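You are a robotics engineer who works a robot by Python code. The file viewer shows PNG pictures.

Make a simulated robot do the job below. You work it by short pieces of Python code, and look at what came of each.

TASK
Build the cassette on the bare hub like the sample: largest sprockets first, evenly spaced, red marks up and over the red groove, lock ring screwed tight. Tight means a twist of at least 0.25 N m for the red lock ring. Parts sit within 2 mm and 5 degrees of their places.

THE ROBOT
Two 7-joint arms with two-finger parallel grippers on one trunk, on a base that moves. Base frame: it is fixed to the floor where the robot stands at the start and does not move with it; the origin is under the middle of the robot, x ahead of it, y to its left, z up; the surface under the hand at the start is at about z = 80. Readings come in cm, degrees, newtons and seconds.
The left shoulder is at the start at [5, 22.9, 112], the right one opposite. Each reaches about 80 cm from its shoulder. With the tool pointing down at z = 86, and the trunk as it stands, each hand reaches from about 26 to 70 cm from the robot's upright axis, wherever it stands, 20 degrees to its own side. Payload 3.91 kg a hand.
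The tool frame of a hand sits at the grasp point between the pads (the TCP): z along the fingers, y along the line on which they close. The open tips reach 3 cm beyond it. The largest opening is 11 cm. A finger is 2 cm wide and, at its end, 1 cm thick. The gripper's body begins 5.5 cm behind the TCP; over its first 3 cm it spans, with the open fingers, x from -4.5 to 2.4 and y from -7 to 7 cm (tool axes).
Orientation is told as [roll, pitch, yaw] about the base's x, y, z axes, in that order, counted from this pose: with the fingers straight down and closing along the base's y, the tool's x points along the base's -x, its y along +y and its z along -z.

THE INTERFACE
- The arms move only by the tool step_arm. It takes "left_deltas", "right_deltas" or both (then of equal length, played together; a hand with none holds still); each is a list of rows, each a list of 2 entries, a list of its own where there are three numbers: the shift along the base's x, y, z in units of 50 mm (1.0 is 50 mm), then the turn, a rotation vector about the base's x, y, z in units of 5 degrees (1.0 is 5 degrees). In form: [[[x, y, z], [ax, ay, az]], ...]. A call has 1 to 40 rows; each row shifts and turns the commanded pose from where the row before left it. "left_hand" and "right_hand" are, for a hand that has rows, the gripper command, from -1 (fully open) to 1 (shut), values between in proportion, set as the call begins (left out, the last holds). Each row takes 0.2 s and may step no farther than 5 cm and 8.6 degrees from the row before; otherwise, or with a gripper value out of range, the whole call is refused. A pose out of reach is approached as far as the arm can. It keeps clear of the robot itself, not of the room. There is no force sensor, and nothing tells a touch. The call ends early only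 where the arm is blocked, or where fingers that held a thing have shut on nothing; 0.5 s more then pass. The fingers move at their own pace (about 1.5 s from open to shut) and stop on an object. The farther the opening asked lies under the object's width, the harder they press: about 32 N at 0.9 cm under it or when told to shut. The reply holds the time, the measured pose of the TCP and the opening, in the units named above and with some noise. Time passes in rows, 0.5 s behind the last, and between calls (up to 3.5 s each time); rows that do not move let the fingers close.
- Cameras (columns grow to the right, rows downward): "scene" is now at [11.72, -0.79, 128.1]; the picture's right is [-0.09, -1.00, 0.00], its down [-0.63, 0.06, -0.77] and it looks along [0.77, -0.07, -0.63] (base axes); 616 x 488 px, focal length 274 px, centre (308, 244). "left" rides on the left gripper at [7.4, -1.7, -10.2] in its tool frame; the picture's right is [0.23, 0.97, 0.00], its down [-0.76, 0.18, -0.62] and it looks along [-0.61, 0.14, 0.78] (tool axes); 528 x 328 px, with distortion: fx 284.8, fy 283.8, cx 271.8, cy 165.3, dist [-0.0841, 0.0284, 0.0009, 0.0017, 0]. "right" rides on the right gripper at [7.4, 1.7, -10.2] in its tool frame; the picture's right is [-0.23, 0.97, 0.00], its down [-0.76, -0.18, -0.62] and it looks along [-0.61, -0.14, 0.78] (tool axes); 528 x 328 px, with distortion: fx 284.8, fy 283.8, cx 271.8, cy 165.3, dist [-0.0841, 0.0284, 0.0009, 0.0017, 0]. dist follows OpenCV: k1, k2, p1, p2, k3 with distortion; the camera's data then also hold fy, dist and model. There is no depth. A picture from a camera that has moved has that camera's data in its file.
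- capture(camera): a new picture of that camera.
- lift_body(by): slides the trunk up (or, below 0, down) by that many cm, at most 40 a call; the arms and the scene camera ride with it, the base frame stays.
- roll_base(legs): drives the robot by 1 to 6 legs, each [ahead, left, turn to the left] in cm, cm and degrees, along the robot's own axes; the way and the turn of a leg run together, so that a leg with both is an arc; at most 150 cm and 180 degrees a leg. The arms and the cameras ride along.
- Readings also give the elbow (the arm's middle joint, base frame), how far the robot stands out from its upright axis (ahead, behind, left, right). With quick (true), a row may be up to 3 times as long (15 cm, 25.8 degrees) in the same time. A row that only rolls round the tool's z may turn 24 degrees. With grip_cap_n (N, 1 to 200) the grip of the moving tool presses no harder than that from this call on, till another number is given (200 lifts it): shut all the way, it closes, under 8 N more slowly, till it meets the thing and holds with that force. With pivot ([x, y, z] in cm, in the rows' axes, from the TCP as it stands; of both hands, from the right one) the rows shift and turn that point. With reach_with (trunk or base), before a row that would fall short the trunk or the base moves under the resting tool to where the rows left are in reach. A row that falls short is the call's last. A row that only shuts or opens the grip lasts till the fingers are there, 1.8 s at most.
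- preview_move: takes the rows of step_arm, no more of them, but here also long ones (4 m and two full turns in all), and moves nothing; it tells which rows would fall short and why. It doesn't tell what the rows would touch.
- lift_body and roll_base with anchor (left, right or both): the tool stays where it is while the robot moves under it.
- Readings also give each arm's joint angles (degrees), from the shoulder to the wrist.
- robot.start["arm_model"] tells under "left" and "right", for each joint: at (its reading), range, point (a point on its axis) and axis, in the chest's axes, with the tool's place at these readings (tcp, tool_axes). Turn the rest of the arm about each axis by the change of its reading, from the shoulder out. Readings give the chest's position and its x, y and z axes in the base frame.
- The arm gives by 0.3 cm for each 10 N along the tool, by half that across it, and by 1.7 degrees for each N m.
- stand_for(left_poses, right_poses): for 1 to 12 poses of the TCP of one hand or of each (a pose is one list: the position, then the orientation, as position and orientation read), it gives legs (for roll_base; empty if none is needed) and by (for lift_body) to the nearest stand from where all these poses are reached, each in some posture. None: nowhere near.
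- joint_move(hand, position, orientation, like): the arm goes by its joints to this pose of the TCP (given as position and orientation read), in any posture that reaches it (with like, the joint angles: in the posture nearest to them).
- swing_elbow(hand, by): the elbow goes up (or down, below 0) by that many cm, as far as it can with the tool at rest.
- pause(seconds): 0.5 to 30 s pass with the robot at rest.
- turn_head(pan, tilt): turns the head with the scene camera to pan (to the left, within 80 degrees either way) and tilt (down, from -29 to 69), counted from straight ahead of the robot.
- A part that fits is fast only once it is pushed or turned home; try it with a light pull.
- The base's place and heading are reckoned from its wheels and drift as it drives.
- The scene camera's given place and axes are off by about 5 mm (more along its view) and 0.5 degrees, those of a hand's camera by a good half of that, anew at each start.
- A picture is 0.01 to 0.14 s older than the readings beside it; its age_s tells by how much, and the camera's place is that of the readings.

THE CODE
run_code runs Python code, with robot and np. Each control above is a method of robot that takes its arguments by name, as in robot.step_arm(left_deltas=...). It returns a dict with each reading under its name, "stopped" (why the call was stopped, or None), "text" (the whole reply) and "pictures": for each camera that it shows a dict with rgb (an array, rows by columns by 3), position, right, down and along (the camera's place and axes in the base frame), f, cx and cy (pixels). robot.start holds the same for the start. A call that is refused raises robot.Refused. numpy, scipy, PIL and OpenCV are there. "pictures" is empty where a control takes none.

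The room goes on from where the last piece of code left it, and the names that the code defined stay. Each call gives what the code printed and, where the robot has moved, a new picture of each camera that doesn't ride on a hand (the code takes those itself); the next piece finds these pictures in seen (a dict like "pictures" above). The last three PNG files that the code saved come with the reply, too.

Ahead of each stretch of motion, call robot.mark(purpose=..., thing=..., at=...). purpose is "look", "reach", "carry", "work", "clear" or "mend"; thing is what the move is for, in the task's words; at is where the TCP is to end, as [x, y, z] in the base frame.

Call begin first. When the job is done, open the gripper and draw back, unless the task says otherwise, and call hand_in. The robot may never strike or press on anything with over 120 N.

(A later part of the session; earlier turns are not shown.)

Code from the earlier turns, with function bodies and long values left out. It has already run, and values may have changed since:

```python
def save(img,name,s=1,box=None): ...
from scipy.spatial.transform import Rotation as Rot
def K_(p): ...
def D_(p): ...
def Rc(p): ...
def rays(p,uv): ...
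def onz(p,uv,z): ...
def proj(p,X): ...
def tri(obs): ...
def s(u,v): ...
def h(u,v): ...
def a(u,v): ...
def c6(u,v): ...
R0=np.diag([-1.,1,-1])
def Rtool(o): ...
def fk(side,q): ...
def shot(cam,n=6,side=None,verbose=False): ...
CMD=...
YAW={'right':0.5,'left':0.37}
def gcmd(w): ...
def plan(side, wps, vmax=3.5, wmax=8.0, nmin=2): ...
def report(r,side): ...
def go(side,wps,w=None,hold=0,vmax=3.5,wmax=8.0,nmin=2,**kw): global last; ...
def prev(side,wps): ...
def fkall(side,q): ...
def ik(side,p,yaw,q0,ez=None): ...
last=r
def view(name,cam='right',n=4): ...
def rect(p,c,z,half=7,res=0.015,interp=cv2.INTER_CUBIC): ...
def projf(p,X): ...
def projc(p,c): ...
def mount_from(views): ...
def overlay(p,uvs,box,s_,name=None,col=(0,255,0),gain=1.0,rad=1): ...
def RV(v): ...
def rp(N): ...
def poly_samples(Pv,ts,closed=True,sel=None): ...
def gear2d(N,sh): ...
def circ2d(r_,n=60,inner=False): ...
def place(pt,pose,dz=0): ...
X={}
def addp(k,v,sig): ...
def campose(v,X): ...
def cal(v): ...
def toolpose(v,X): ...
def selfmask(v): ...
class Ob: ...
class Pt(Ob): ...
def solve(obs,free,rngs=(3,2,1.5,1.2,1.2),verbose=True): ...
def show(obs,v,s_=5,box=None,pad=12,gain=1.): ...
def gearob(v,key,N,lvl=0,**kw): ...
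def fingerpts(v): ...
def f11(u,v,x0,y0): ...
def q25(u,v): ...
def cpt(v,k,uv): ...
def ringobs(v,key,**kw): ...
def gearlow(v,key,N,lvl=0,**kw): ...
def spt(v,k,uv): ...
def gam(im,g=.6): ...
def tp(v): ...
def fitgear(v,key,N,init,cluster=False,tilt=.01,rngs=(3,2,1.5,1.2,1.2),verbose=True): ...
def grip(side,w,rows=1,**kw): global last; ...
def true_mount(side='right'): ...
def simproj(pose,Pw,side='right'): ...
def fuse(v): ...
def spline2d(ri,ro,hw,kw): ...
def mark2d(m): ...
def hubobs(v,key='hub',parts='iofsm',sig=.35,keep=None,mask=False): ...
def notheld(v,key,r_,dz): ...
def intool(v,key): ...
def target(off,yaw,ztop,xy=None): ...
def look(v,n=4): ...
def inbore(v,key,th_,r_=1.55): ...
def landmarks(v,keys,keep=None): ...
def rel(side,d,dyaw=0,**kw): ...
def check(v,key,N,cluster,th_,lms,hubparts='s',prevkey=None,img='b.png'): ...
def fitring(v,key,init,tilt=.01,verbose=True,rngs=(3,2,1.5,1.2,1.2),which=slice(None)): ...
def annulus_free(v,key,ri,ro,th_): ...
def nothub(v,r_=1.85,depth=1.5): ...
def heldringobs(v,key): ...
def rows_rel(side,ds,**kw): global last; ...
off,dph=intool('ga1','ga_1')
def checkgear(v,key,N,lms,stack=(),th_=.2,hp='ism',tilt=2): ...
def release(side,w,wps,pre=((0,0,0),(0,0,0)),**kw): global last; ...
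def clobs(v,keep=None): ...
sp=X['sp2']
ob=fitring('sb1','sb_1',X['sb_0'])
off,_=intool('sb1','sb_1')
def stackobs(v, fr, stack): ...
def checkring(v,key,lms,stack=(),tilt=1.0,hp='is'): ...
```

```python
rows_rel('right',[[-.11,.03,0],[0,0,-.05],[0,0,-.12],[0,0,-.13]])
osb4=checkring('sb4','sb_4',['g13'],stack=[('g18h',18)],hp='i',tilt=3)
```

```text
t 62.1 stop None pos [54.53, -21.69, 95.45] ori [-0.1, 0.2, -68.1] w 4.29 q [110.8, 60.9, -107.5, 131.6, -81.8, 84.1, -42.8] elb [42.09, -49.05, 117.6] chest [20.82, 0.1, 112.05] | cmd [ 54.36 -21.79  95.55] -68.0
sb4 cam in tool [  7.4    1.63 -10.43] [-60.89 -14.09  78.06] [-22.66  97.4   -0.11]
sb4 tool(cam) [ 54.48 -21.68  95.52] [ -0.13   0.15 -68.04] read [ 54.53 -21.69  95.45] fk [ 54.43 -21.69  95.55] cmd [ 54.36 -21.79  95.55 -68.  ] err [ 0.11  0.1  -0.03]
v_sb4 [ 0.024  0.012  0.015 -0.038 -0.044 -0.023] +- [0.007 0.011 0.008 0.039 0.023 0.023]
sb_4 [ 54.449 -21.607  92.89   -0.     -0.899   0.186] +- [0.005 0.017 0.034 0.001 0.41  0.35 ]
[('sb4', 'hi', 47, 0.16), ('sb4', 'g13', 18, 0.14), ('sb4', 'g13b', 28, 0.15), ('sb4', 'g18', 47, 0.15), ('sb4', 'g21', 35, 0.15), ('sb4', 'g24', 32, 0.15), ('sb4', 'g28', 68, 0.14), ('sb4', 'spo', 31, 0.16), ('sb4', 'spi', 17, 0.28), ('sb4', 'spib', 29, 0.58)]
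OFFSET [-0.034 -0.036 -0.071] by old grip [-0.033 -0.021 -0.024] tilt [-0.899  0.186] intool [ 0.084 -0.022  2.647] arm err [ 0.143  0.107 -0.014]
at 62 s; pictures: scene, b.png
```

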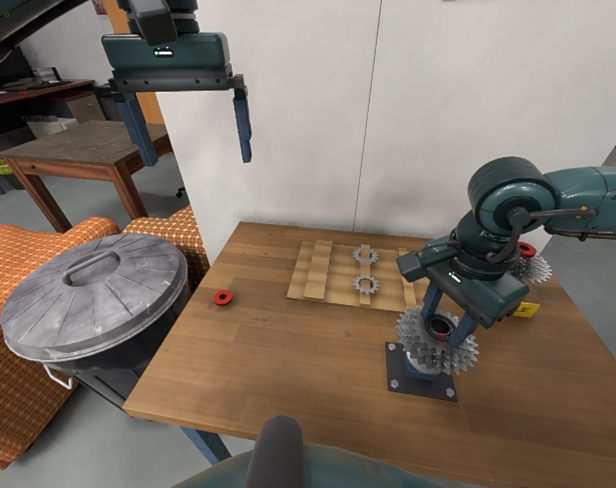

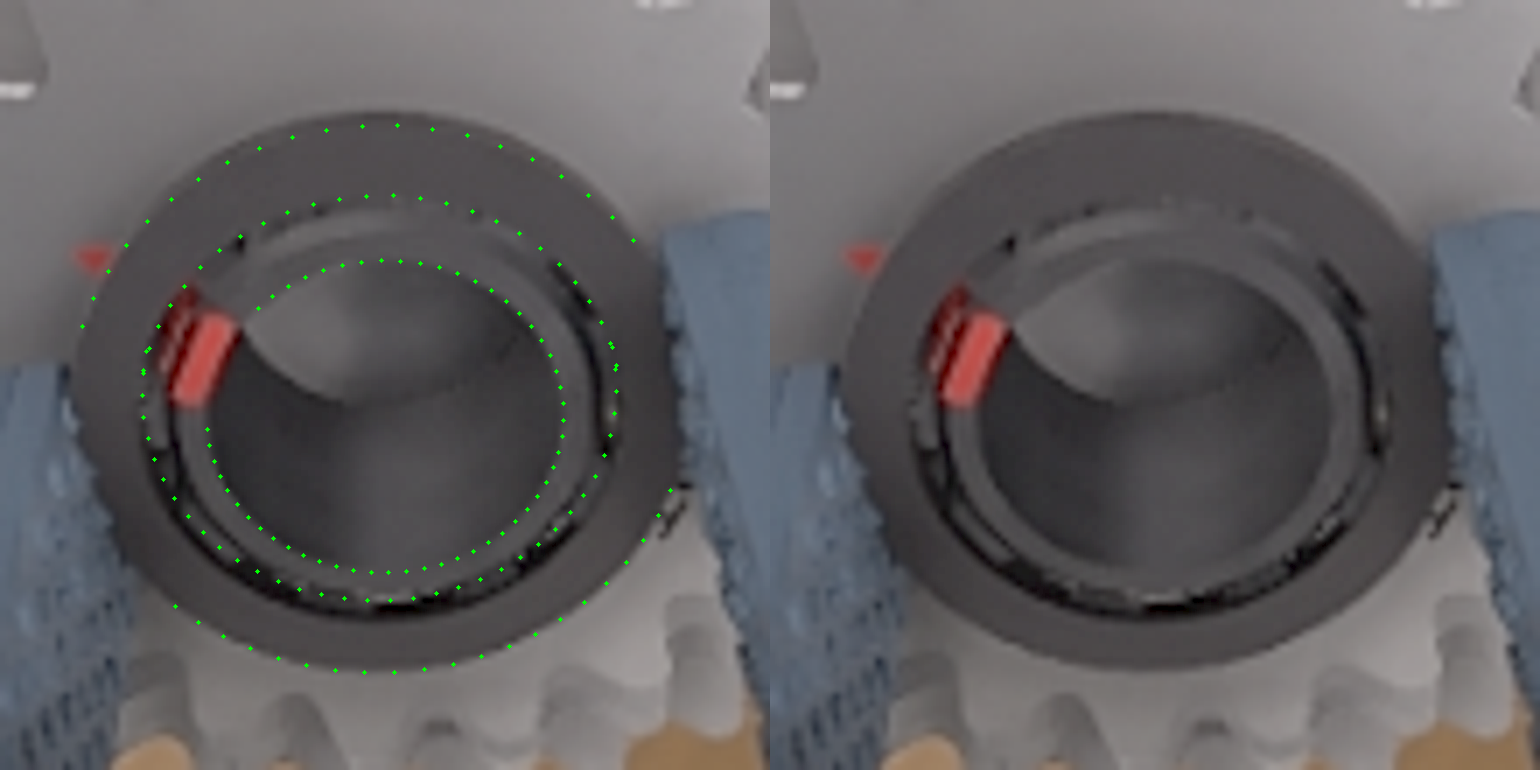

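```python
rows_rel('right',[[.02,.02,-.15],[0,0,-.15]])
c=CMD['right']['p'].copy();y_=YAW['right']
robot.mark(purpose="clear",thing="second spacer",at=[54.9,-21.7,97.5])
release('right',5.8,[(c[0]+.1,c[1],96.5,y_),(c[0]+.5,c[1]+.1,97.5,y_+1)],vmax=2.5)
p=look('sb5')
addp('sb_5',np.r_[X['hub'][:2],X['hub'][2]-.65,0,0,0],[1,1,1,1e-3,3,3])
nh_=nothub('sb5',1.8,.3)
o_=[ringobs('sb5','sb_5',keep=nh_)[i] for i in (0,2)]+hubobs('sb5',parts='im')+stackobs('sb5',lambda P_,uv:np.ones(len(uv),bool),[('g18h',18)])
solve(o_,['v_sb5','sb_5'],rngs=(2,1.5,1.2));print(X['sb_5'][:3]-X['hub'][:3])
save(gam(show(o_,'sb5',6,box=(170,0,390,170))),'a.png')
```

```text
t 62.8 stop None pos [54.42, -21.67, 95.22] ori [-0.1, 0.1, -68.1] w 4.29 q [110.3, 60.8, -107.7, 131.6, -82.4, 83.7, -42.7] elb [42.08, -48.78, 116.96] chest [20.82, 0.09, 112.05] | cmd [ 54.38 -21.77  95.25] -68.0
t 64.6 stop None pos [54.93, -21.44, 97.48] ori [-0.1, 0.1, -67.2] w 5.79 q [112.4, 60.3, -105.3, 130.1, -78.8, 86.3, -44.3] elb [42.25, -48.8, 117.95] chest [20.82, 0.09, 112.05] | cmd [ 54.88 -21.67  97.5 ] -67.0
sb5 cam in tool [  7.27   1.74 -10.25] [-60.62 -14.28  78.24] [-22.86  97.35   0.05]
sb5 tool(cam) [ 54.97 -21.52  97.44] [ -0.07   0.13 -67.26] read [ 54.93 -21.44  97.48] fk [ 54.94 -21.56  97.47] cmd [ 54.88 -21.67  97.5  -67.  ] err [ 0.08  0.15 -0.06]
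v_sb5 [ 0.017 -0.015 -0.01  -0.004 -0.011  0.012] +- [0.012 0.012 0.01  0.038 0.038 0.025]
sb_5 [ 54.473 -21.558  92.274   0.     -0.171  -0.018] +- [0.006 0.013 0.033 0.001 0.508 0.531]
[('sb5', 'spo', 36, 0.08), ('sb5', 'spob', 25, 0.11), ('sb5', 'hi', 38, 0.29), ('sb5', 'hm', 20, 0.15), ('sb5', 'g18', 66, 0.29), ('sb5', 'g21', 39, 0.15), ('sb5', 'g24', 33, 0.15), ('sb5', 'g28', 79, 0.15)]
[-0.01  0.01 -0.69]
at 65 s; pictures: scene, a.png
```

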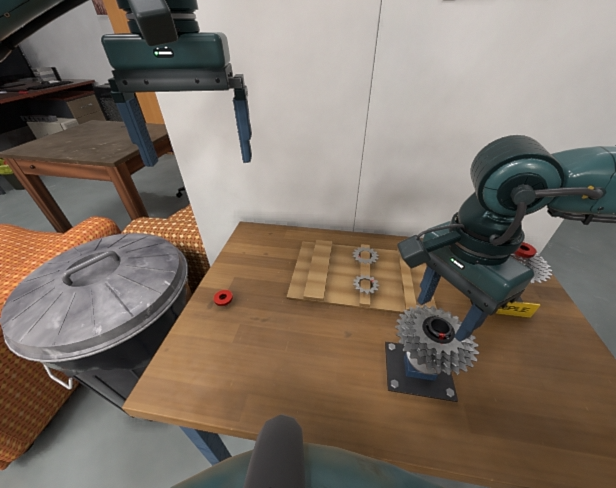

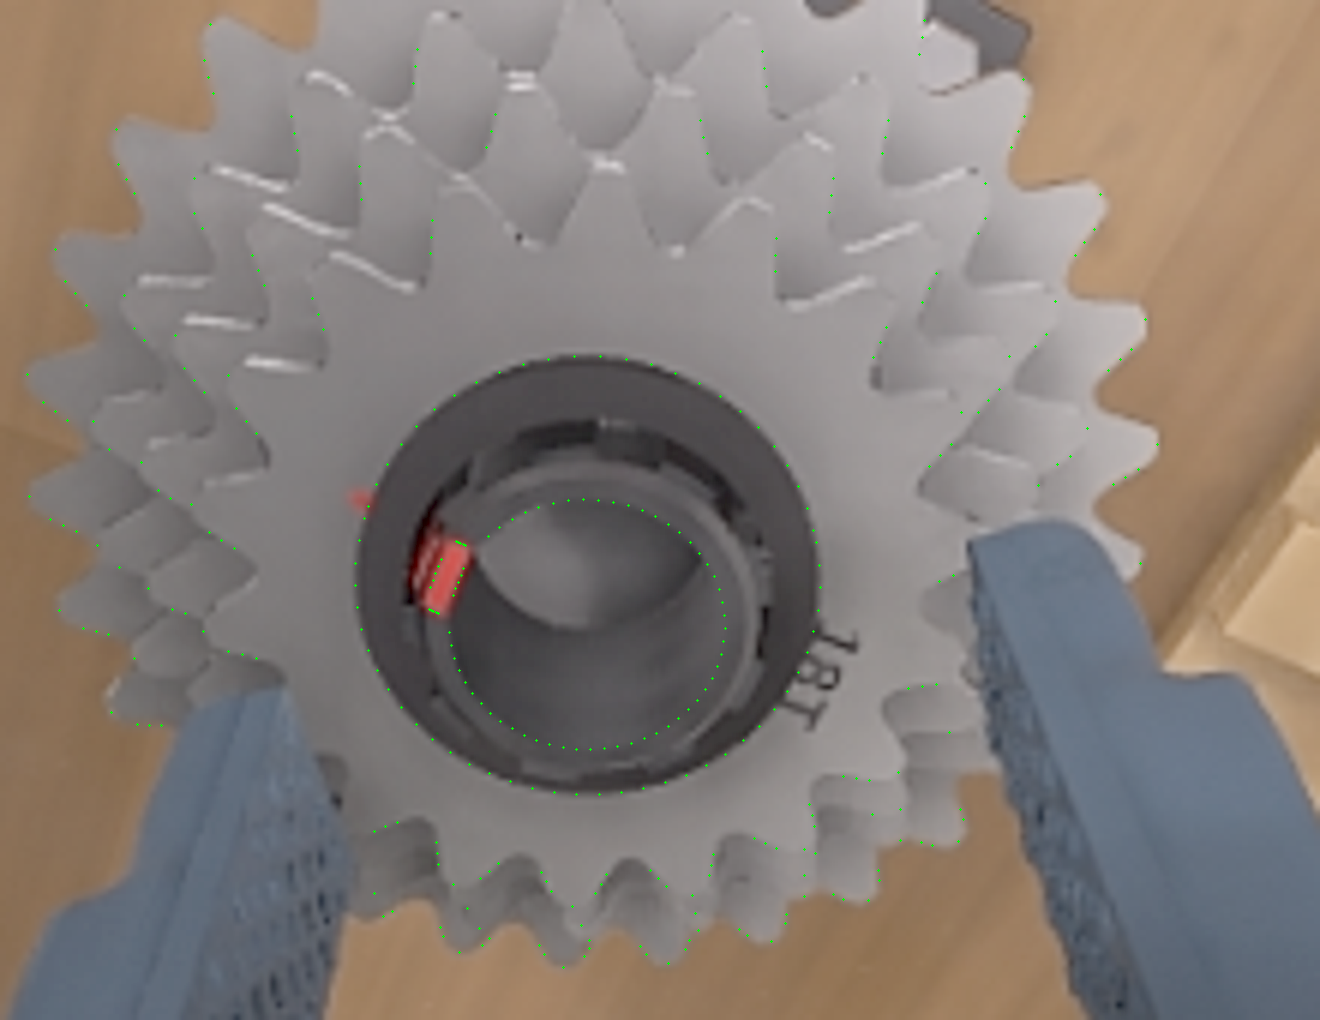

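```python
g=X['g15'];yg=g[3]-90-72
robot.mark(purpose="reach",thing="15-tooth sprocket",at=[float(g[0]),float(g[1]),float(g[2]+2.7)])
go('right',[(63,-20.8,98.5,-63),(75,-19.6,94.5,-58),(g[0]-.4,g[1],88.5,yg),(g[0]-.05,g[1],85.6,yg)],w=7.8)
p=look('gb0')
ob=fitgear('gb0','gb_0',15,X['g15'])
t,_=toolpose('gb0',X);print(X['gb_0'][:3]-t,intool('gb0','gb_0'))
save(show(ob,'gb0',2.5,box=(0,0,528,328)),'a.png')
```

```text
t 67.5 stop None pos [83.25, -18.61, 85.68] ori [-0.3, -0.1, -55.6] w 7.78 q [88.5, 17.5, -105.5, 45.0, -79.5, 78.0, -97.5] elb [56.12, -29.85, 110.41] chest [20.82, 0.1, 112.01] | cmd [ 83.25 -18.82  85.6 ] -55.68
gb0 cam in tool [  7.34   1.6  -10.34] [-60.53 -14.07  78.35] [-22.7   97.39  -0.04]
gb0 tool(cam) [ 83.18 -18.57  85.66] [ -0.24   0.1  -55.53] read [ 83.25 -18.61  85.68] fk [ 83.12 -18.53  85.67] cmd [ 83.25 -18.82  85.6  -55.68] err [-0.07  0.25  0.06]
gb_0 [ 83.242 -18.785  81.839 106.412  -0.     -0.   ] +- [0.006 0.012 0.02  0.061 0.01  0.01 ]
[('gb0', 'g15', 61, 0.15), ('gb0', 'g15b', 43, 0.3)]
  in tool [-0.22 -0.05  3.82]
[ 0.06 -0.21 -3.82] (array([-0.22, -0.05,  3.82]), np.float64(161.94358289944267))
at 67 s; pictures: scene, a.png
```

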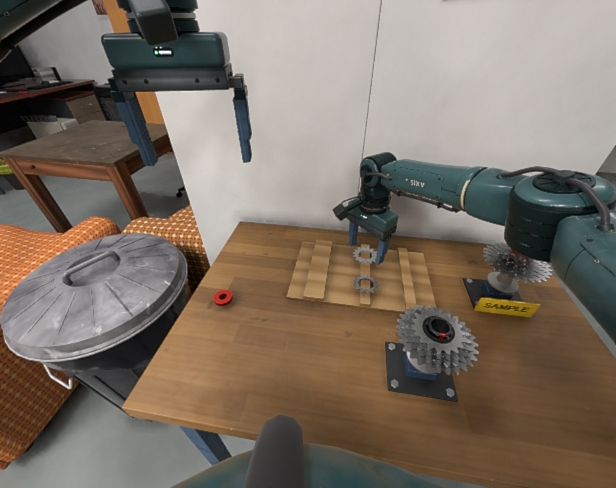

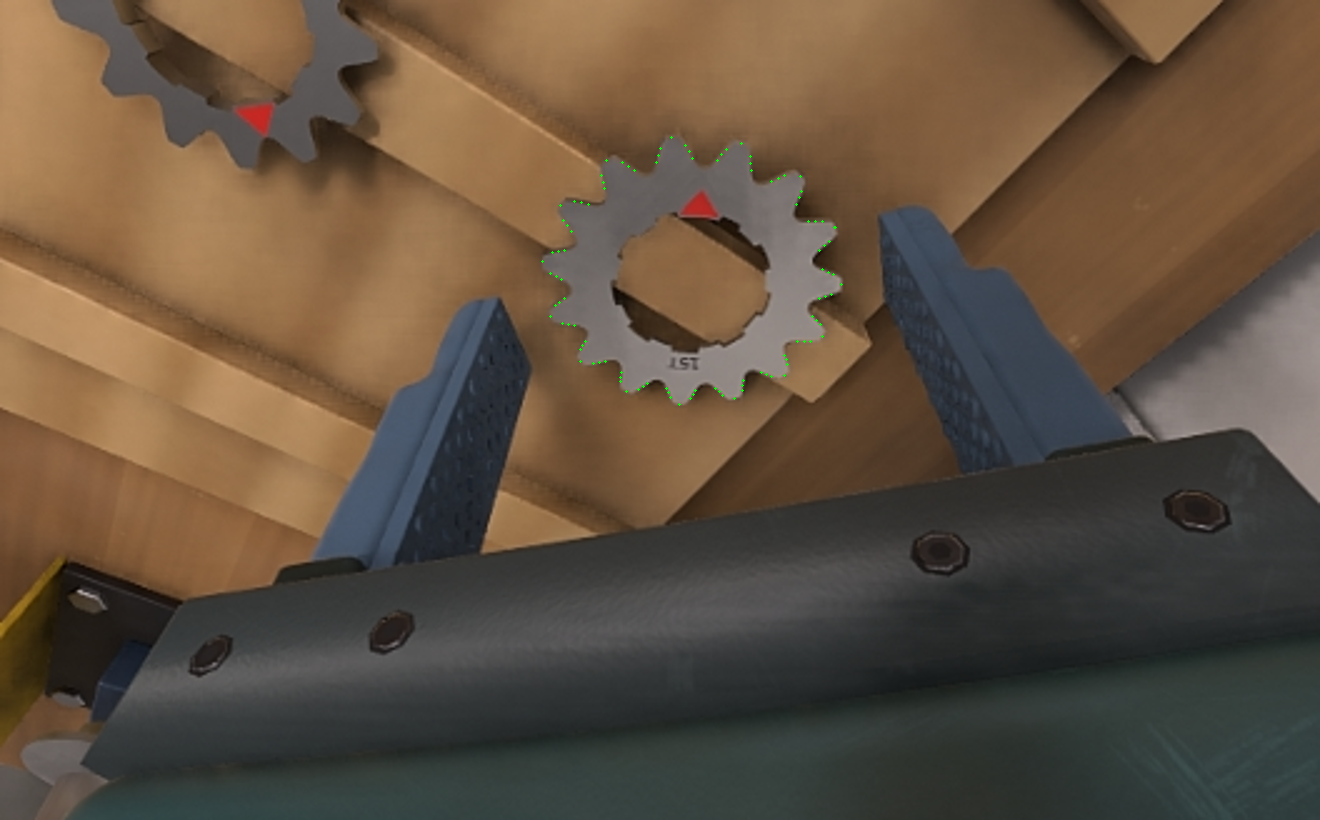

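```python
def checkgear(v,key,N,lms,stack=(),th_=.2,hp='ism',tilt=2):
    p=look(v);addp('v_'+v,np.zeros(6),[.06]*3+[.08]*3)
    t,Rt=toolpose(v,X);e=Rot.from_matrix(Rt@R0).as_euler('xyz',degrees=True)
    ob=fitgear(v,key,N,np.r_[t+Rt@off,(e[2]+dph)%360],tilt=tilt,verbose=False,rngs=(2,1.5,1.2))
    fr=annulus_free(v,key,1.6,rp(N)+.35,th_)
    hk_=fr if X[key][2]>X['hub'][2] else None
    hb=hubobs(v,parts=hp,keep=hk_)
    lm=landmarks(v,lms,keep=notheld(v,'clh',6.1,-1))+stackobs(v,fr,stack)
    solve(hb+lm+ob,['v_'+v,key],rngs=(2.5,2,1.5,1.2,1.2))
    with np.printoptions(precision=3): 
        t,Rt=toolpose(v,X)
        print('OFFSET',X[key][:4]-X['hub'],'tilt',X[key][4:],'intool',intool(v,key),'arm err',t-p['cmd'][:3])
        addp('hub_t',X['hub'],[.2,.2,.02,2]);ht=hubobs(v,key='hub_t',parts=hp,keep=hk_)
        solve(ht,['hub_t'],rngs=(1.5,1.2),verbose=False);print('direct',X[key][:4]-X['hub_t'])
    save(np.hstack([gam(show(hb+ob,v,8,box=(230,68,326,164))),gam(show(lm+ob,v,3.2,box=(160,-20,400,220)))]),'b.png')
    return hb+lm+ob
rel('right',[0.0,-.12,-1.08],vmax=1.0)
grip('right',5.2,grip_cap_n=32)
p=look('gb1')
ob=fitgear('gb1','gb_1',15,X['gb_0'],tilt=3)
off,dph=intool('gb1','gb_1');print(off,dph)
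save(show(ob,'gb1',2.5,box=(0,0,528,328)),'a.png')
if 6.1<last['right_grip_width']<6.7 and 2.4<off[2]<2.85 and abs(off[0])<.3:
    yw=(X['hub'][3]+.1-dph+180)%360-180
    T=target(off,yw,X['hub'][2]+.2+.3)-np.array([.05,.12,.05,0]);print(T)
    c=CMD['right']['p'].copy();y_=YAW['right']
    robot.mark(purpose="carry",thing="15-tooth sprocket onto the hub",at=[54.5,-21.6,95.2])
    go('right',[(c[0],c[1],86.5,y_),(77,-19.5,93,y_+17),(66,-20.5,97.5,y_+42),(T[0]+1.5,T[1]+.1,97.5,yw),(T[0]+.2,T[1],T[2]+.5,yw),tuple(T)],vmax=2.8)
    ogb2=checkgear('gb2','gb_2',15,[],stack=[('g18h',18)])
```

```text
t 68.4 stop None pos [83.12, -18.71, 84.53] ori [-0.3, -0.1, -55.6] w 7.78 q [87.3, 17.2, -105.6, 44.0, -79.8, 77.0, -98.0] elb [55.93, -29.68, 110.13] chest [20.83, 0.09, 112.01] | cmd [ 83.25 -18.94  84.52] -55.68
t 69.2 stop None pos [83.12, -18.71, 84.53] ori [-0.3, -0.1, -55.6] w 6.27 q [87.3, 17.2, -105.6, 43.9, -79.8, 77.0, -98.0] elb [55.93, -29.68, 110.13] chest [20.82, 0.1, 112.01] | cmd [ 83.25 -18.94  84.52] -55.68
gb1 cam in tool [  7.15   1.83 -10.2 ] [-60.38 -14.11  78.44] [-22.92  97.33  -0.13]
gb1 tool(cam) [ 83.22 -18.75  84.49] [ -0.2    0.08 -55.67] read [ 83.12 -18.71  84.53] fk [ 83.2  -18.76  84.55] cmd [ 83.25 -18.94  84.52 -55.68] err [-0.04  0.2  -0.03]
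gb_1 [ 83.223 -18.785  81.889 106.236  -0.155  -0.035] +- [0.007 0.014 0.024 0.08  0.214 0.227]
[('gb1', 'g15', 52, 0.14), ('gb1', 'g15b', 41, 0.73)]
  in tool [-0.04 -0.01  2.6 ]
[-0.04 -0.01  2.6 ] 161.9038603164831
[ 54.4  -21.69  96.01   4.57]
t 72.7 stop None pos [54.31, -21.64, 96.14] ori [0.0, -0.1, 4.7] w 6.24 q [107.7, 61.5, -102.6, 132.0, -81.9, 86.7, -114.9] elb [42.11, -48.61, 116.82] chest [20.82, -0.01, 112.0] | cmd [ 54.4  -21.69  96.01] 4.57
gb2 cam in tool [  7.31   1.71 -10.33] [-60.77 -14.25  78.13] [-22.78  97.37   0.04]
gb2 tool(cam) [ 54.31 -21.66  96.14] [ 0.   -0.09  4.69] read [ 54.31 -21.64  96.14] fk [ 54.27 -21.65  96.16] cmd [ 54.4  -21.69  96.01   4.57] err [-0.09  0.03  0.12]
  in tool [-0.07 -0.01  2.64]
v_gb2 [-0.01  -0.034  0.035  0.008 -0.034 -0.06 ] +- [0.015 0.015 0.011 0.05  0.054 0.036]
gb_2 [ 54.395 -21.702  93.52  166.535  -0.112   0.089] +- [0.016 0.005 0.024 0.089 0.239 0.213]
[('gb2', 'hi', 51, 0.15), ('gb2', 'hs', 23, 0.3), ('gb2', 'hm', 7, 0.01), ('gb2', 'g18', 20, 0.29), ('gb2', 'g21', 26, 0.15), ('gb2', 'g24', 22, 0.22), ('gb2', 'g28', 67, 0.15), ('gb2', 'g15', 50, 0.14), ('gb2', 'g15b', 42, 0.46)]
OFFSET [-0.088 -0.131  0.559  0.158] tilt [-0.112  0.089] intool (array([-0.085, -0.013,  2.657]), np.float64(161.90132635021317)) arm err [-0.093 -0.01   0.162]
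direct [-0.09  -0.132  0.564  0.07 ]
at 73 s; pictures: scene, a.png, b.png
```

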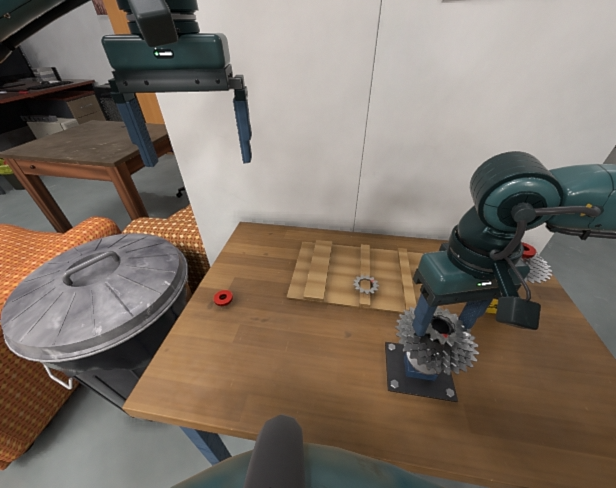

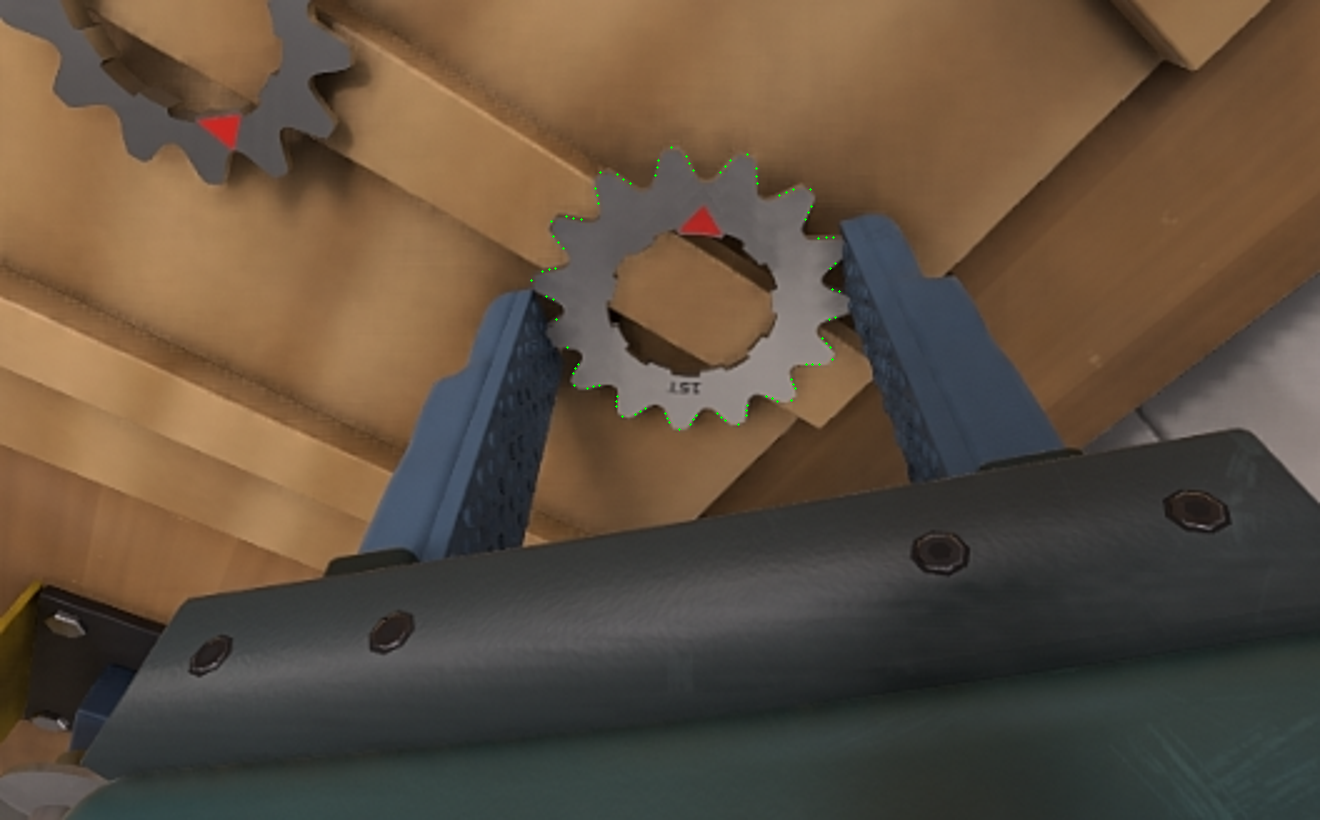

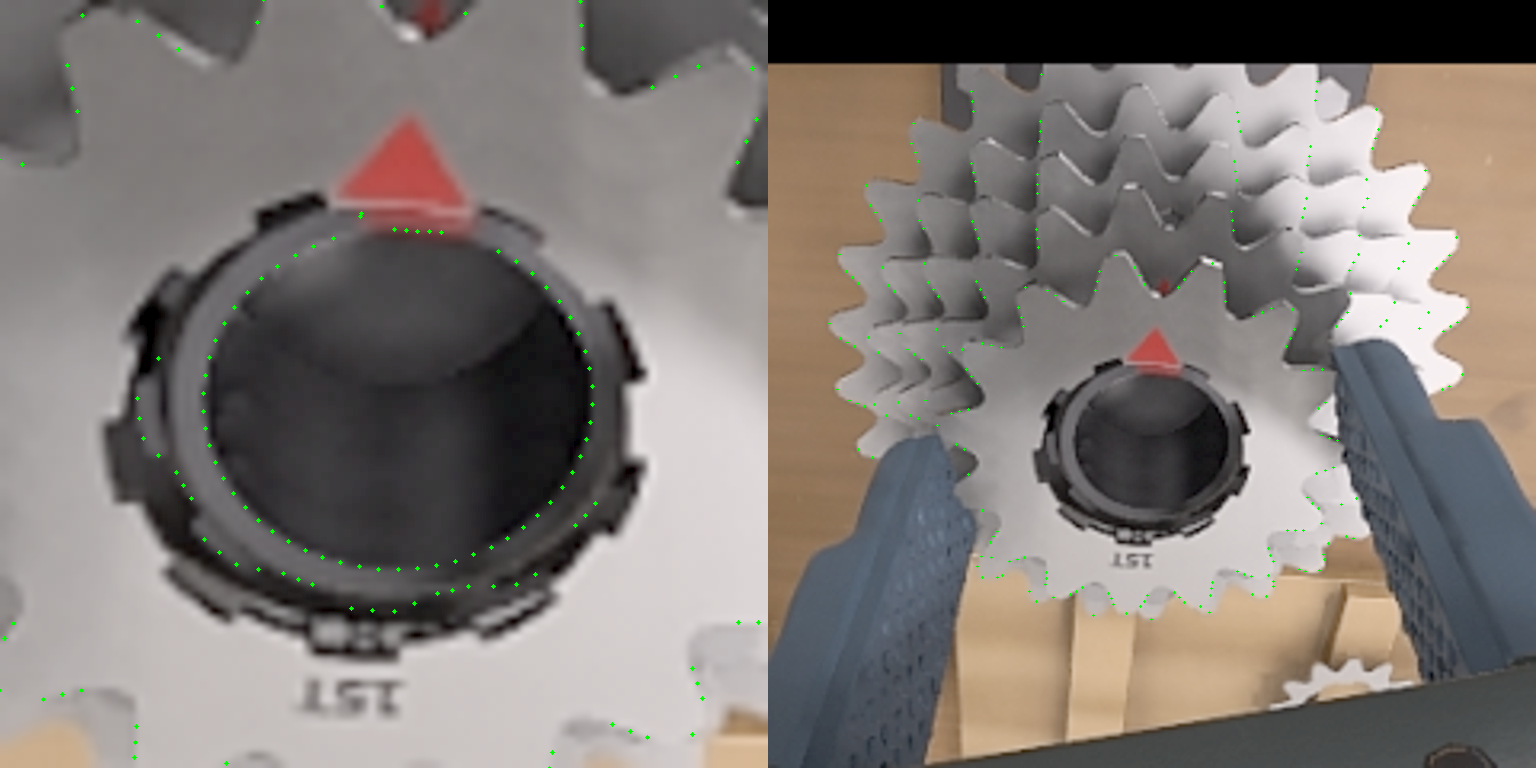

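```python
rows_rel('right',[[.05,.09,-.06],[.03,.06,-.08]])
ogb3=checkgear('gb3','gb_3',15,[],stack=[('g18h',18)])
```

```text
t 73.4 stop None pos [54.53, -21.58, 95.93] ori [0.0, -0.1, 4.7] w 6.24 q [107.2, 61.2, -102.8, 131.7, -82.4, 86.3, -114.8] elb [42.15, -48.89, 116.44] chest [20.81, -0.01, 112.0] | cmd [ 54.48 -21.54  95.87] 4.57
gb3 cam in tool [  7.37   1.88 -10.27] [-60.75 -14.38  78.13] [-23.02  97.31   0.01]
gb3 tool(cam) [ 54.48 -21.55  95.86] [ 0.03 -0.08  4.6 ] read [ 54.53 -21.58  95.93] fk [ 54.43 -21.56  95.84] cmd [ 54.48 -21.54  95.87   4.57] err [ 0.   -0.01 -0.02]
  in tool [-0.07 -0.01  2.63]
v_gb3 [-0.026 -0.052  0.039 -0.042 -0.032 -0.007] +- [0.014 0.015 0.011 0.05  0.053 0.036]
gb_3 [ 54.55  -21.617  93.248 166.547   0.038   0.205] +- [0.015 0.005 0.025 0.087 0.237 0.211]
[('gb3', 'hi', 53, 0.15), ('gb3', 'hs', 21, 0.15), ('gb3', 'hm', 7, 0.15), ('gb3', 'g18', 16, 0.29), ('gb3', 'g21', 25, 0.16), ('gb3', 'g24', 21, 0.01), ('gb3', 'g28', 69, 0.15), ('gb3', 'g15', 51, 0.16), ('gb3', 'g15b', 42, 0.38)]
OFFSET [ 0.067 -0.045  0.287  0.17 ] tilt [0.038 0.205] intool (array([-0.086, -0.016,  2.653]), np.float64(161.9550365313284)) arm err [-0.017 -0.072  0.027]
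direct [ 0.062 -0.046  0.295  0.301]
at 73 s; pictures: scene, b.png
```

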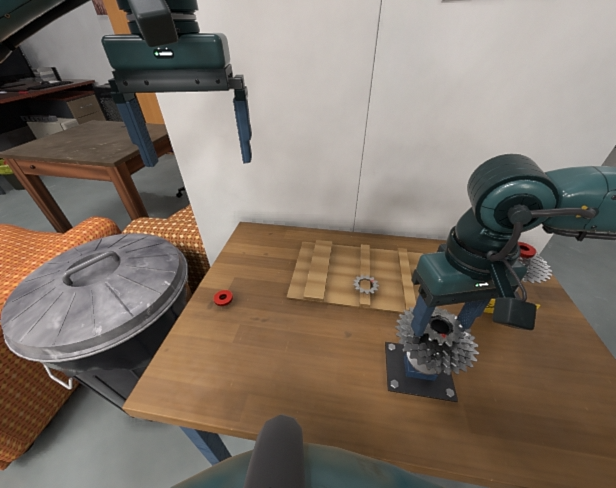

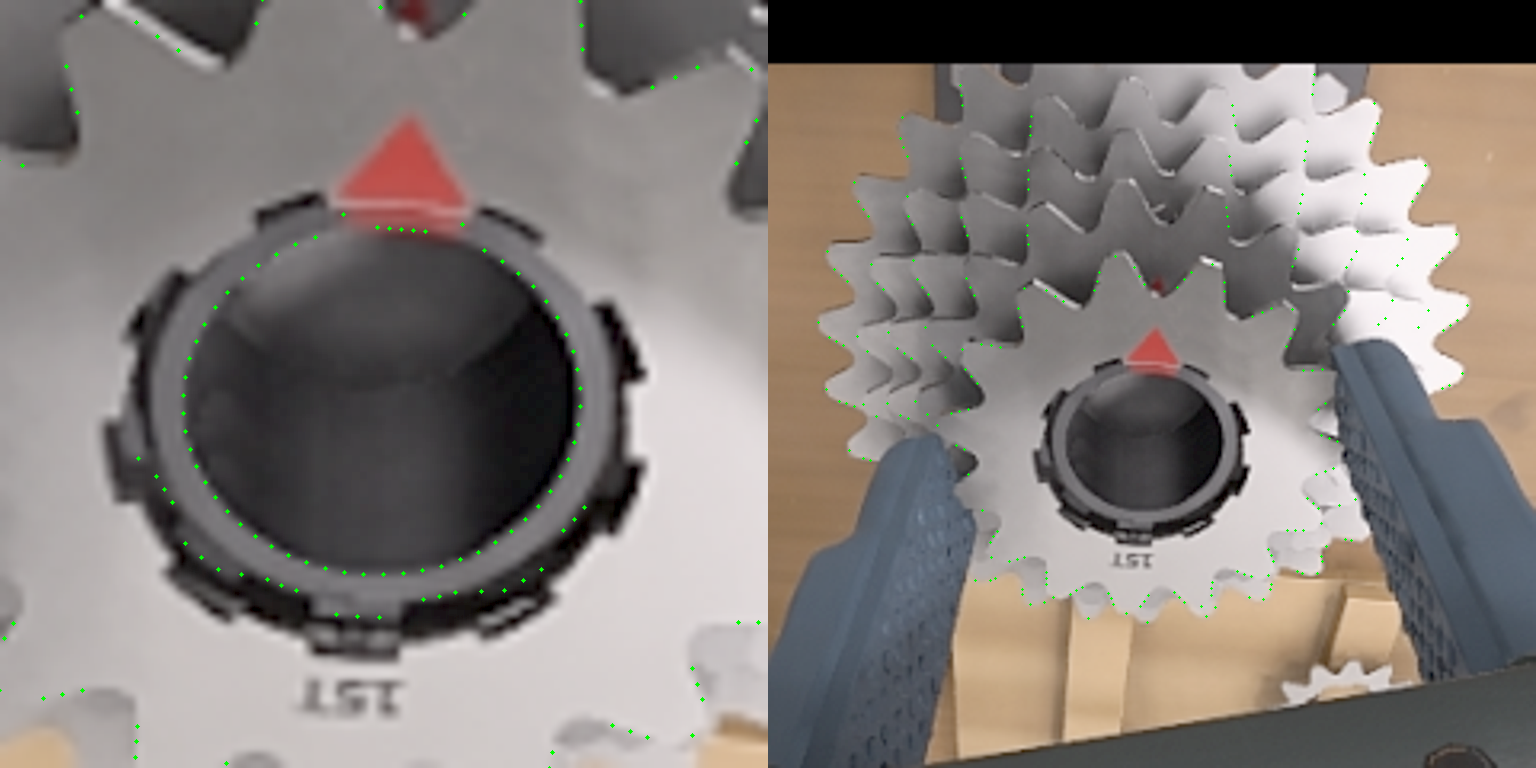

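```python
rows_rel('right',[[-.08,.05,-.08],[-.04,.02,-.13],[0,0,-.13],[0,0,-.13]])
ogb4=checkgear('gb4','gb_4',15,[],stack=[('g18h',18)],hp='im')
```

```text
t 74.6 stop None pos [54.39, -21.41, 95.34] ori [-0.2, -0.2, 4.3] w 6.2 q [106.5, 60.9, -103.2, 131.9, -83.4, 85.8, -114.2] elb [42.59, -49.06, 116.3] chest [20.8, -0.03, 112.0] | cmd [ 54.36 -21.47  95.4 ] 4.57
gb4 cam in tool [  7.2    1.54 -10.38] [-60.67 -14.03  78.25] [-22.57  97.42  -0.02]
gb4 tool(cam) [ 54.43 -21.47  95.31] [-0.14 -0.11  4.43] read [ 54.39 -21.41  95.34] fk [ 54.39 -21.44  95.3 ] cmd [ 54.36 -21.47  95.4    4.57] err [ 0.08  0.   -0.09]
  in tool [-0.08 -0.02  2.65]
v_gb4 [-0.035 -0.058  0.064 -0.043  0.007 -0.001] +- [0.013 0.014 0.011 0.048 0.05  0.036]
gb_4 [ 54.46  -21.553  92.743 166.725   1.529  -6.169] +- [0.015 0.005 0.024 0.096 0.271 0.248]
[('gb4', 'hi', 52, 0.15), ('gb4', 'hm', 20, 0.22), ('gb4', 'g18', 15, 0.15), ('gb4', 'g21', 23, 0.15), ('gb4', 'g24', 24, 0.16), ('gb4', 'g28', 74, 0.15), ('gb4', 'g15', 53, 0.17), ('gb4', 'g15b', 41, 0.42)]
OFFSET [-0.023  0.018 -0.218  0.348] tilt [ 1.529 -6.169] intool (array([-0.059, -0.018,  2.635]), np.float64(162.29506360842686)) arm err [ 0.038 -0.065 -0.027]
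direct [-0.024  0.019 -0.21   0.635]
at 75 s; pictures: scene, b.png
```

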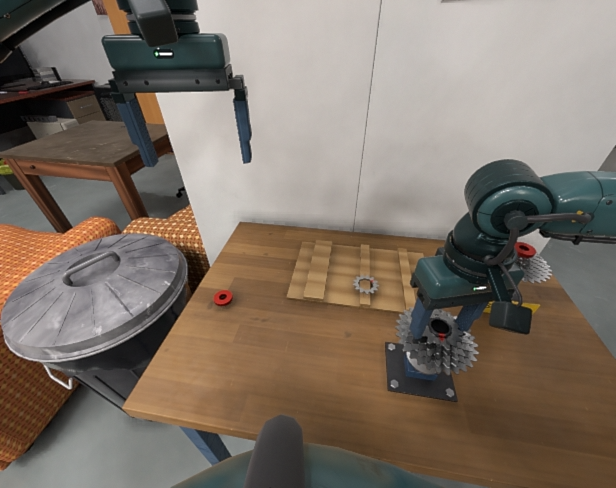

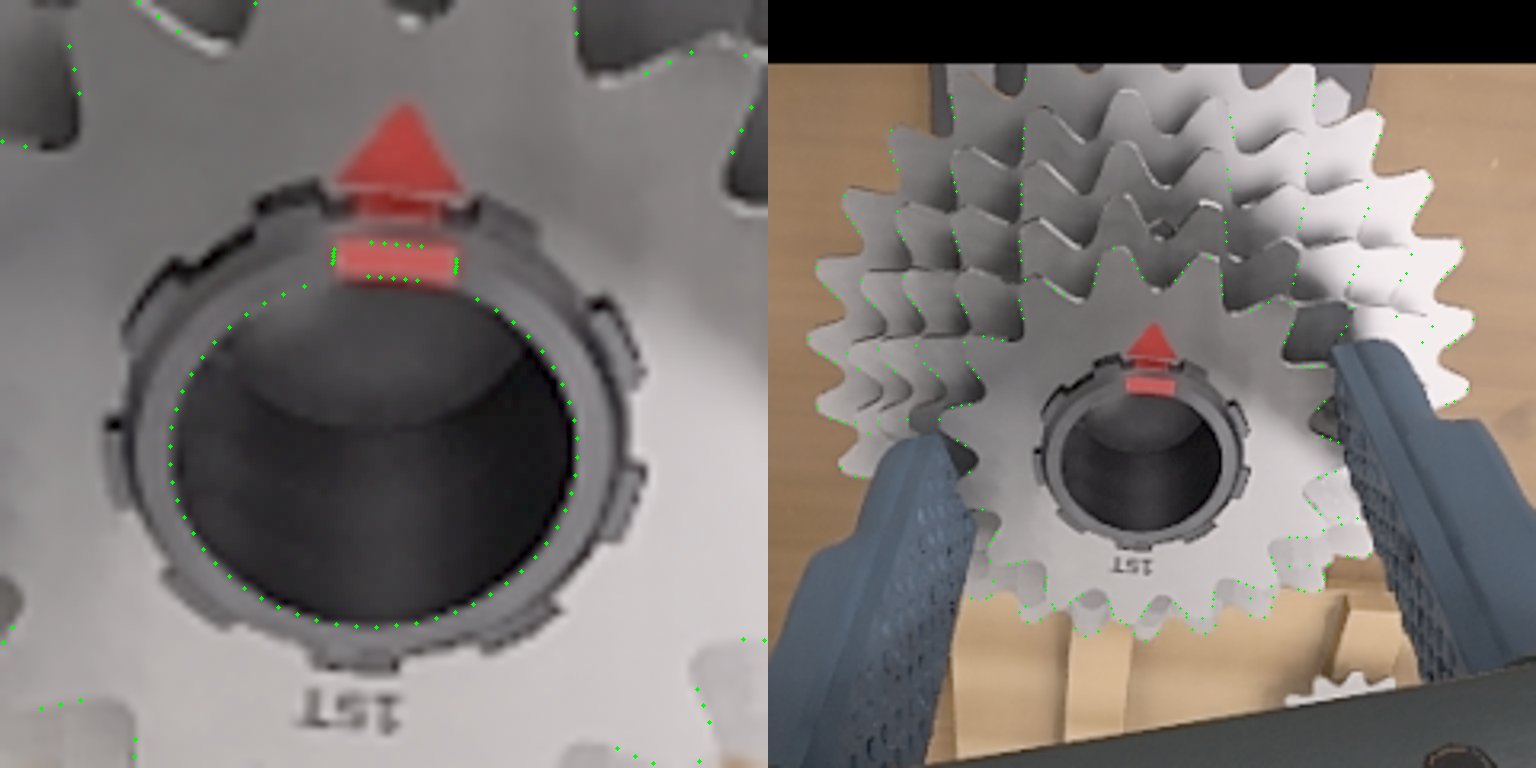

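```python
rows_rel('right',[[.07,0,-.03],[0,0,-.11],[0,0,-.11]])
ogb5=checkgear('gb5','gb_5',15,[],stack=[('g18h',18)],hp='im',tilt=4)
```

```text
t 75.3 stop None pos [54.39, -21.48, 95.29] ori [-0.2, 0.1, 4.4] w 6.2 q [106.4, 60.8, -103.3, 131.7, -83.4, 85.8, -114.3] elb [42.54, -48.8, 116.3] chest [20.77, -0.02, 112.0] | cmd [ 54.43 -21.47  95.15] 4.57
gb5 cam in tool [  7.32   1.68 -10.33] [-60.8  -14.32  78.1 ] [-22.69  97.39   0.2 ]
gb5 tool(cam) [ 54.43 -21.49  95.24] [-0.2   0.09  4.45] read [ 54.39 -21.48  95.29] fk [ 54.44 -21.46  95.22] cmd [ 54.43 -21.47  95.15   4.57] err [ 0.01 -0.02  0.09]
  in tool [-0.08 -0.02  2.66]
v_gb5 [-0.028 -0.044  0.027  0.008 -0.006 -0.025] +- [0.013 0.014 0.01  0.047 0.049 0.034]
gb_5 [ 54.46  -21.556  92.637 166.877   0.945  -3.573] +- [0.016 0.005 0.025 0.09  0.254 0.233]
[('gb5', 'hi', 53, 0.15), ('gb5', 'hm', 20, 0.15), ('gb5', 'g18', 19, 0.3), ('gb5', 'g21', 25, 0.15), ('gb5', 'g24', 25, 0.17), ('gb5', 'g28', 74, 0.15), ('gb5', 'g15', 53, 0.1), ('gb5', 'g15b', 39, 0.64)]
OFFSET [-0.023  0.016 -0.324  0.5  ] tilt [ 0.945 -3.573] intool (array([-0.056, -0.017,  2.63 ]), np.float64(162.453196881705)) arm err [-0.02  -0.068  0.112]
direct [-0.026  0.016 -0.316  0.622]
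at 75 s; pictures: scene, b.png
```

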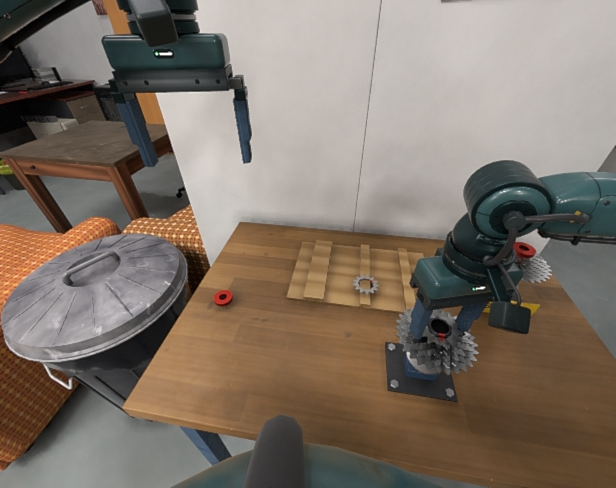

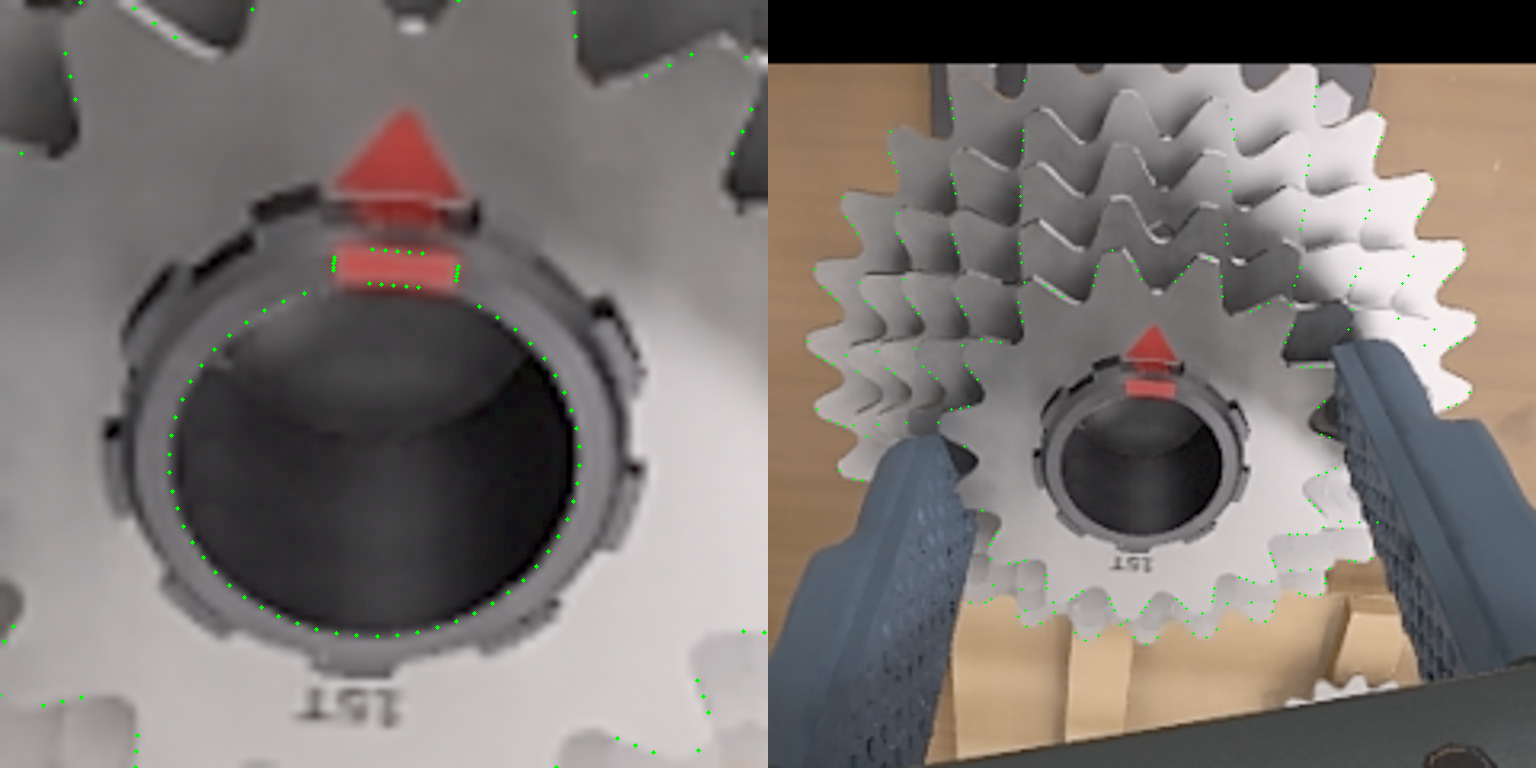

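```python
c=CMD['right']['p'].copy();y_=YAW['right']
robot.mark(purpose="clear",thing="15-tooth sprocket",at=[54.9,-21.4,97.5])
release('right',7.6,[(c[0]+.1,c[1],96.5,y_),(c[0]+.5,c[1]+.1,97.5,y_)],pre=[(0,0,.05),(0,0,0)],vmax=2.5)
p=look('gb6')
addp('g15h',np.r_[X['hub']-[0,0,.45,0],0,0],[1,1,1,5,4,4])
o_=[gearob('gb6','g15h',15),gearlow('gb6','g15h',15)]+hubobs('gb6',parts='im')+stackobs('gb6',notheld('gb6','g15h',3.4,0),[('g18h',18)])
solve(o_,['v_gb6','g15h','g18h'],rngs=(2.5,2,1.5,1.2));print(X['g15h'][:4]-X['hub'],X['g18h'][:4]-X['hub'])
save(gam(show(o_,'gb6',5,box=(160,0,400,190))),'a.png')
```

```text
t 77.1 stop None pos [54.93, -21.36, 97.48] ori [-0.2, 0.1, 4.4] w 7.66 q [110.4, 60.1, -102.8, 130.0, -79.2, 87.6, -115.5] elb [42.38, -48.76, 117.17] chest [20.81, -0.01, 111.95] | cmd [ 54.93 -21.37  97.5 ] 4.57
gb6 cam in tool [  7.32   1.56 -10.43] [-60.87 -14.28  78.03] [-22.82  97.37   0.01]
gb6 tool(cam) [ 54.98 -21.44  97.55] [-0.17  0.04  4.43] read [ 54.93 -21.36  97.48] fk [ 54.98 -21.43  97.59] cmd [ 54.93 -21.37  97.5    4.57] err [ 0.05 -0.08  0.05]
v_gb6 [-0.006 -0.026  0.007 -0.022  0.01  -0.022] +- [0.011 0.012 0.011 0.037 0.038 0.027]
g15h [ 54.486 -21.553  92.474 166.288  -0.294  -0.12 ] +- [0.014 0.005 0.028 0.09  0.295 0.268]
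g18h [ 54.502 -21.539  91.964 166.446  -0.358   0.142] +- [0.022 0.008 0.035 0.135 0.309 0.279]
[('gb6', 'g15', 60, 0.15), ('gb6', 'g15b', 44, 0.38), ('gb6', 'hi', 52, 0.14), ('gb6', 'hm', 20, 0.14), ('gb6', 'g18', 40, 0.18), ('gb6', 'g21', 46, 0.16), ('gb6', 'g24', 28, 0.16), ('gb6', 'g28', 85, 0.15)]
[ 0.    0.02 -0.49 -0.09] [ 0.02  0.03 -1.    0.07]
at 77 s; pictures: scene, a.png
```

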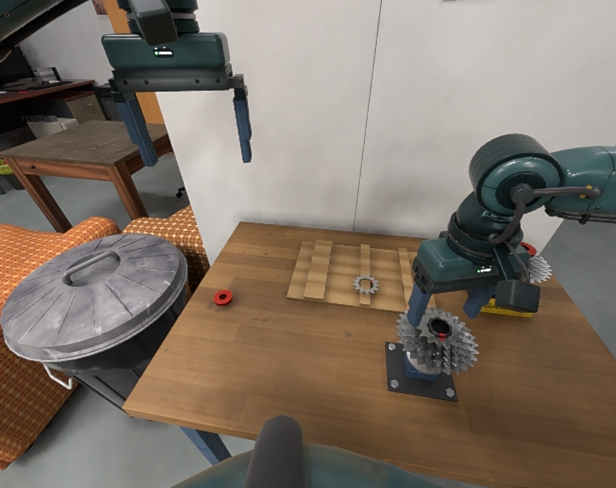

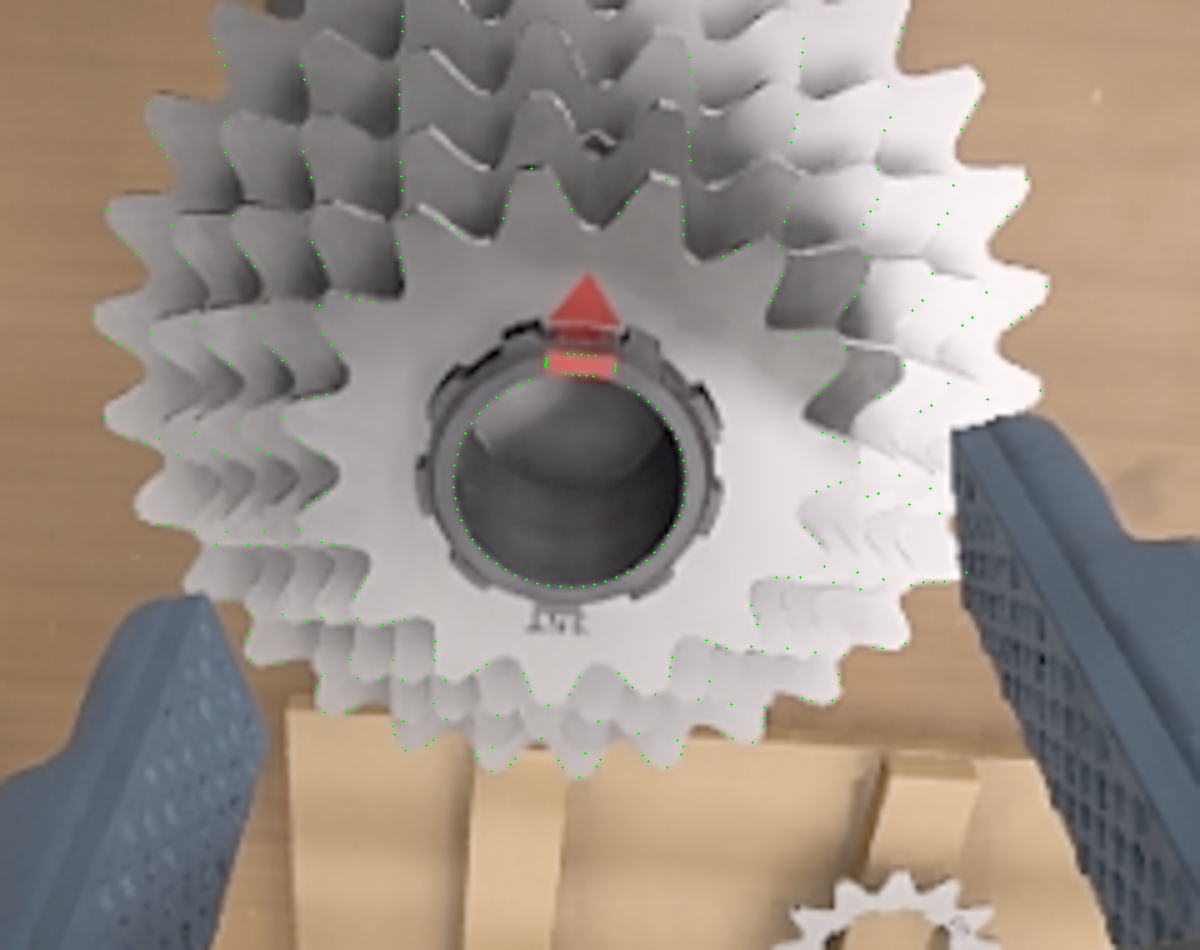

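```python
X['g15h'][4:]=0;X['g18h'][4:]=0
g=X['g13'];yg=g[3]-90+12*180/13
robot.mark(purpose="reach",thing="13-tooth sprocket",at=[float(g[0]),float(g[1]),float(g[2]+2.7)])
go('right',[(62,-19.5,98,7),(69,-17.6,95,10.5),(g[0]-.3,g[1]-.1,89.5,yg),(g[0]-.02,g[1]-.03,85.9,yg)],w=7.0,vmax=3)
p=look('gc0')
ob=fitgear('gc0','gc_0',13,X['g13'])
t,_=toolpose('gc0',X);print(X['gc_0'][:3]-t,intool('gc0','gc_0'))
save(show(ob,'gc0',2.5,box=(0,0,528,328)),'a.png')
```

```text
t 79.6 stop None pos [73.28, -16.63, 85.91] ori [-0.1, 0.0, 12.5] w 7.01 q [91.7, 32.7, -105.5, 83.5, -86.9, 75.7, -141.9] elb [53.05, -38.04, 112.32] chest [20.83, 0.03, 111.89] | cmd [ 73.31 -16.53  85.9 ] 12.56
gc0 cam in tool [  7.4    1.63 -10.44] [-60.57 -14.09  78.31] [-22.83  97.36  -0.13]
gc0 tool(cam) [ 73.23 -16.63  85.94] [ 0.01  0.04 12.53] read [ 73.28 -16.63  85.91] fk [ 73.2  -16.57  85.96] cmd [ 73.31 -16.53  85.9   12.56] err [-0.08 -0.09  0.04]
gc_0 [ 73.349 -16.448  82.188 -63.733  -0.     -0.   ] +- [0.014 0.003 0.023 0.069 0.01  0.01 ]
[('gc0', 'g13', 57, 0.14), ('gc0', 'g13b', 41, 0.18)]
  in tool [-0.15  0.15  3.75]
[ 0.12  0.18 -3.76] (array([-0.15,  0.15,  3.76]), np.float64(-76.26203463771519))
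at 80 s; pictures: scene, a.png
```

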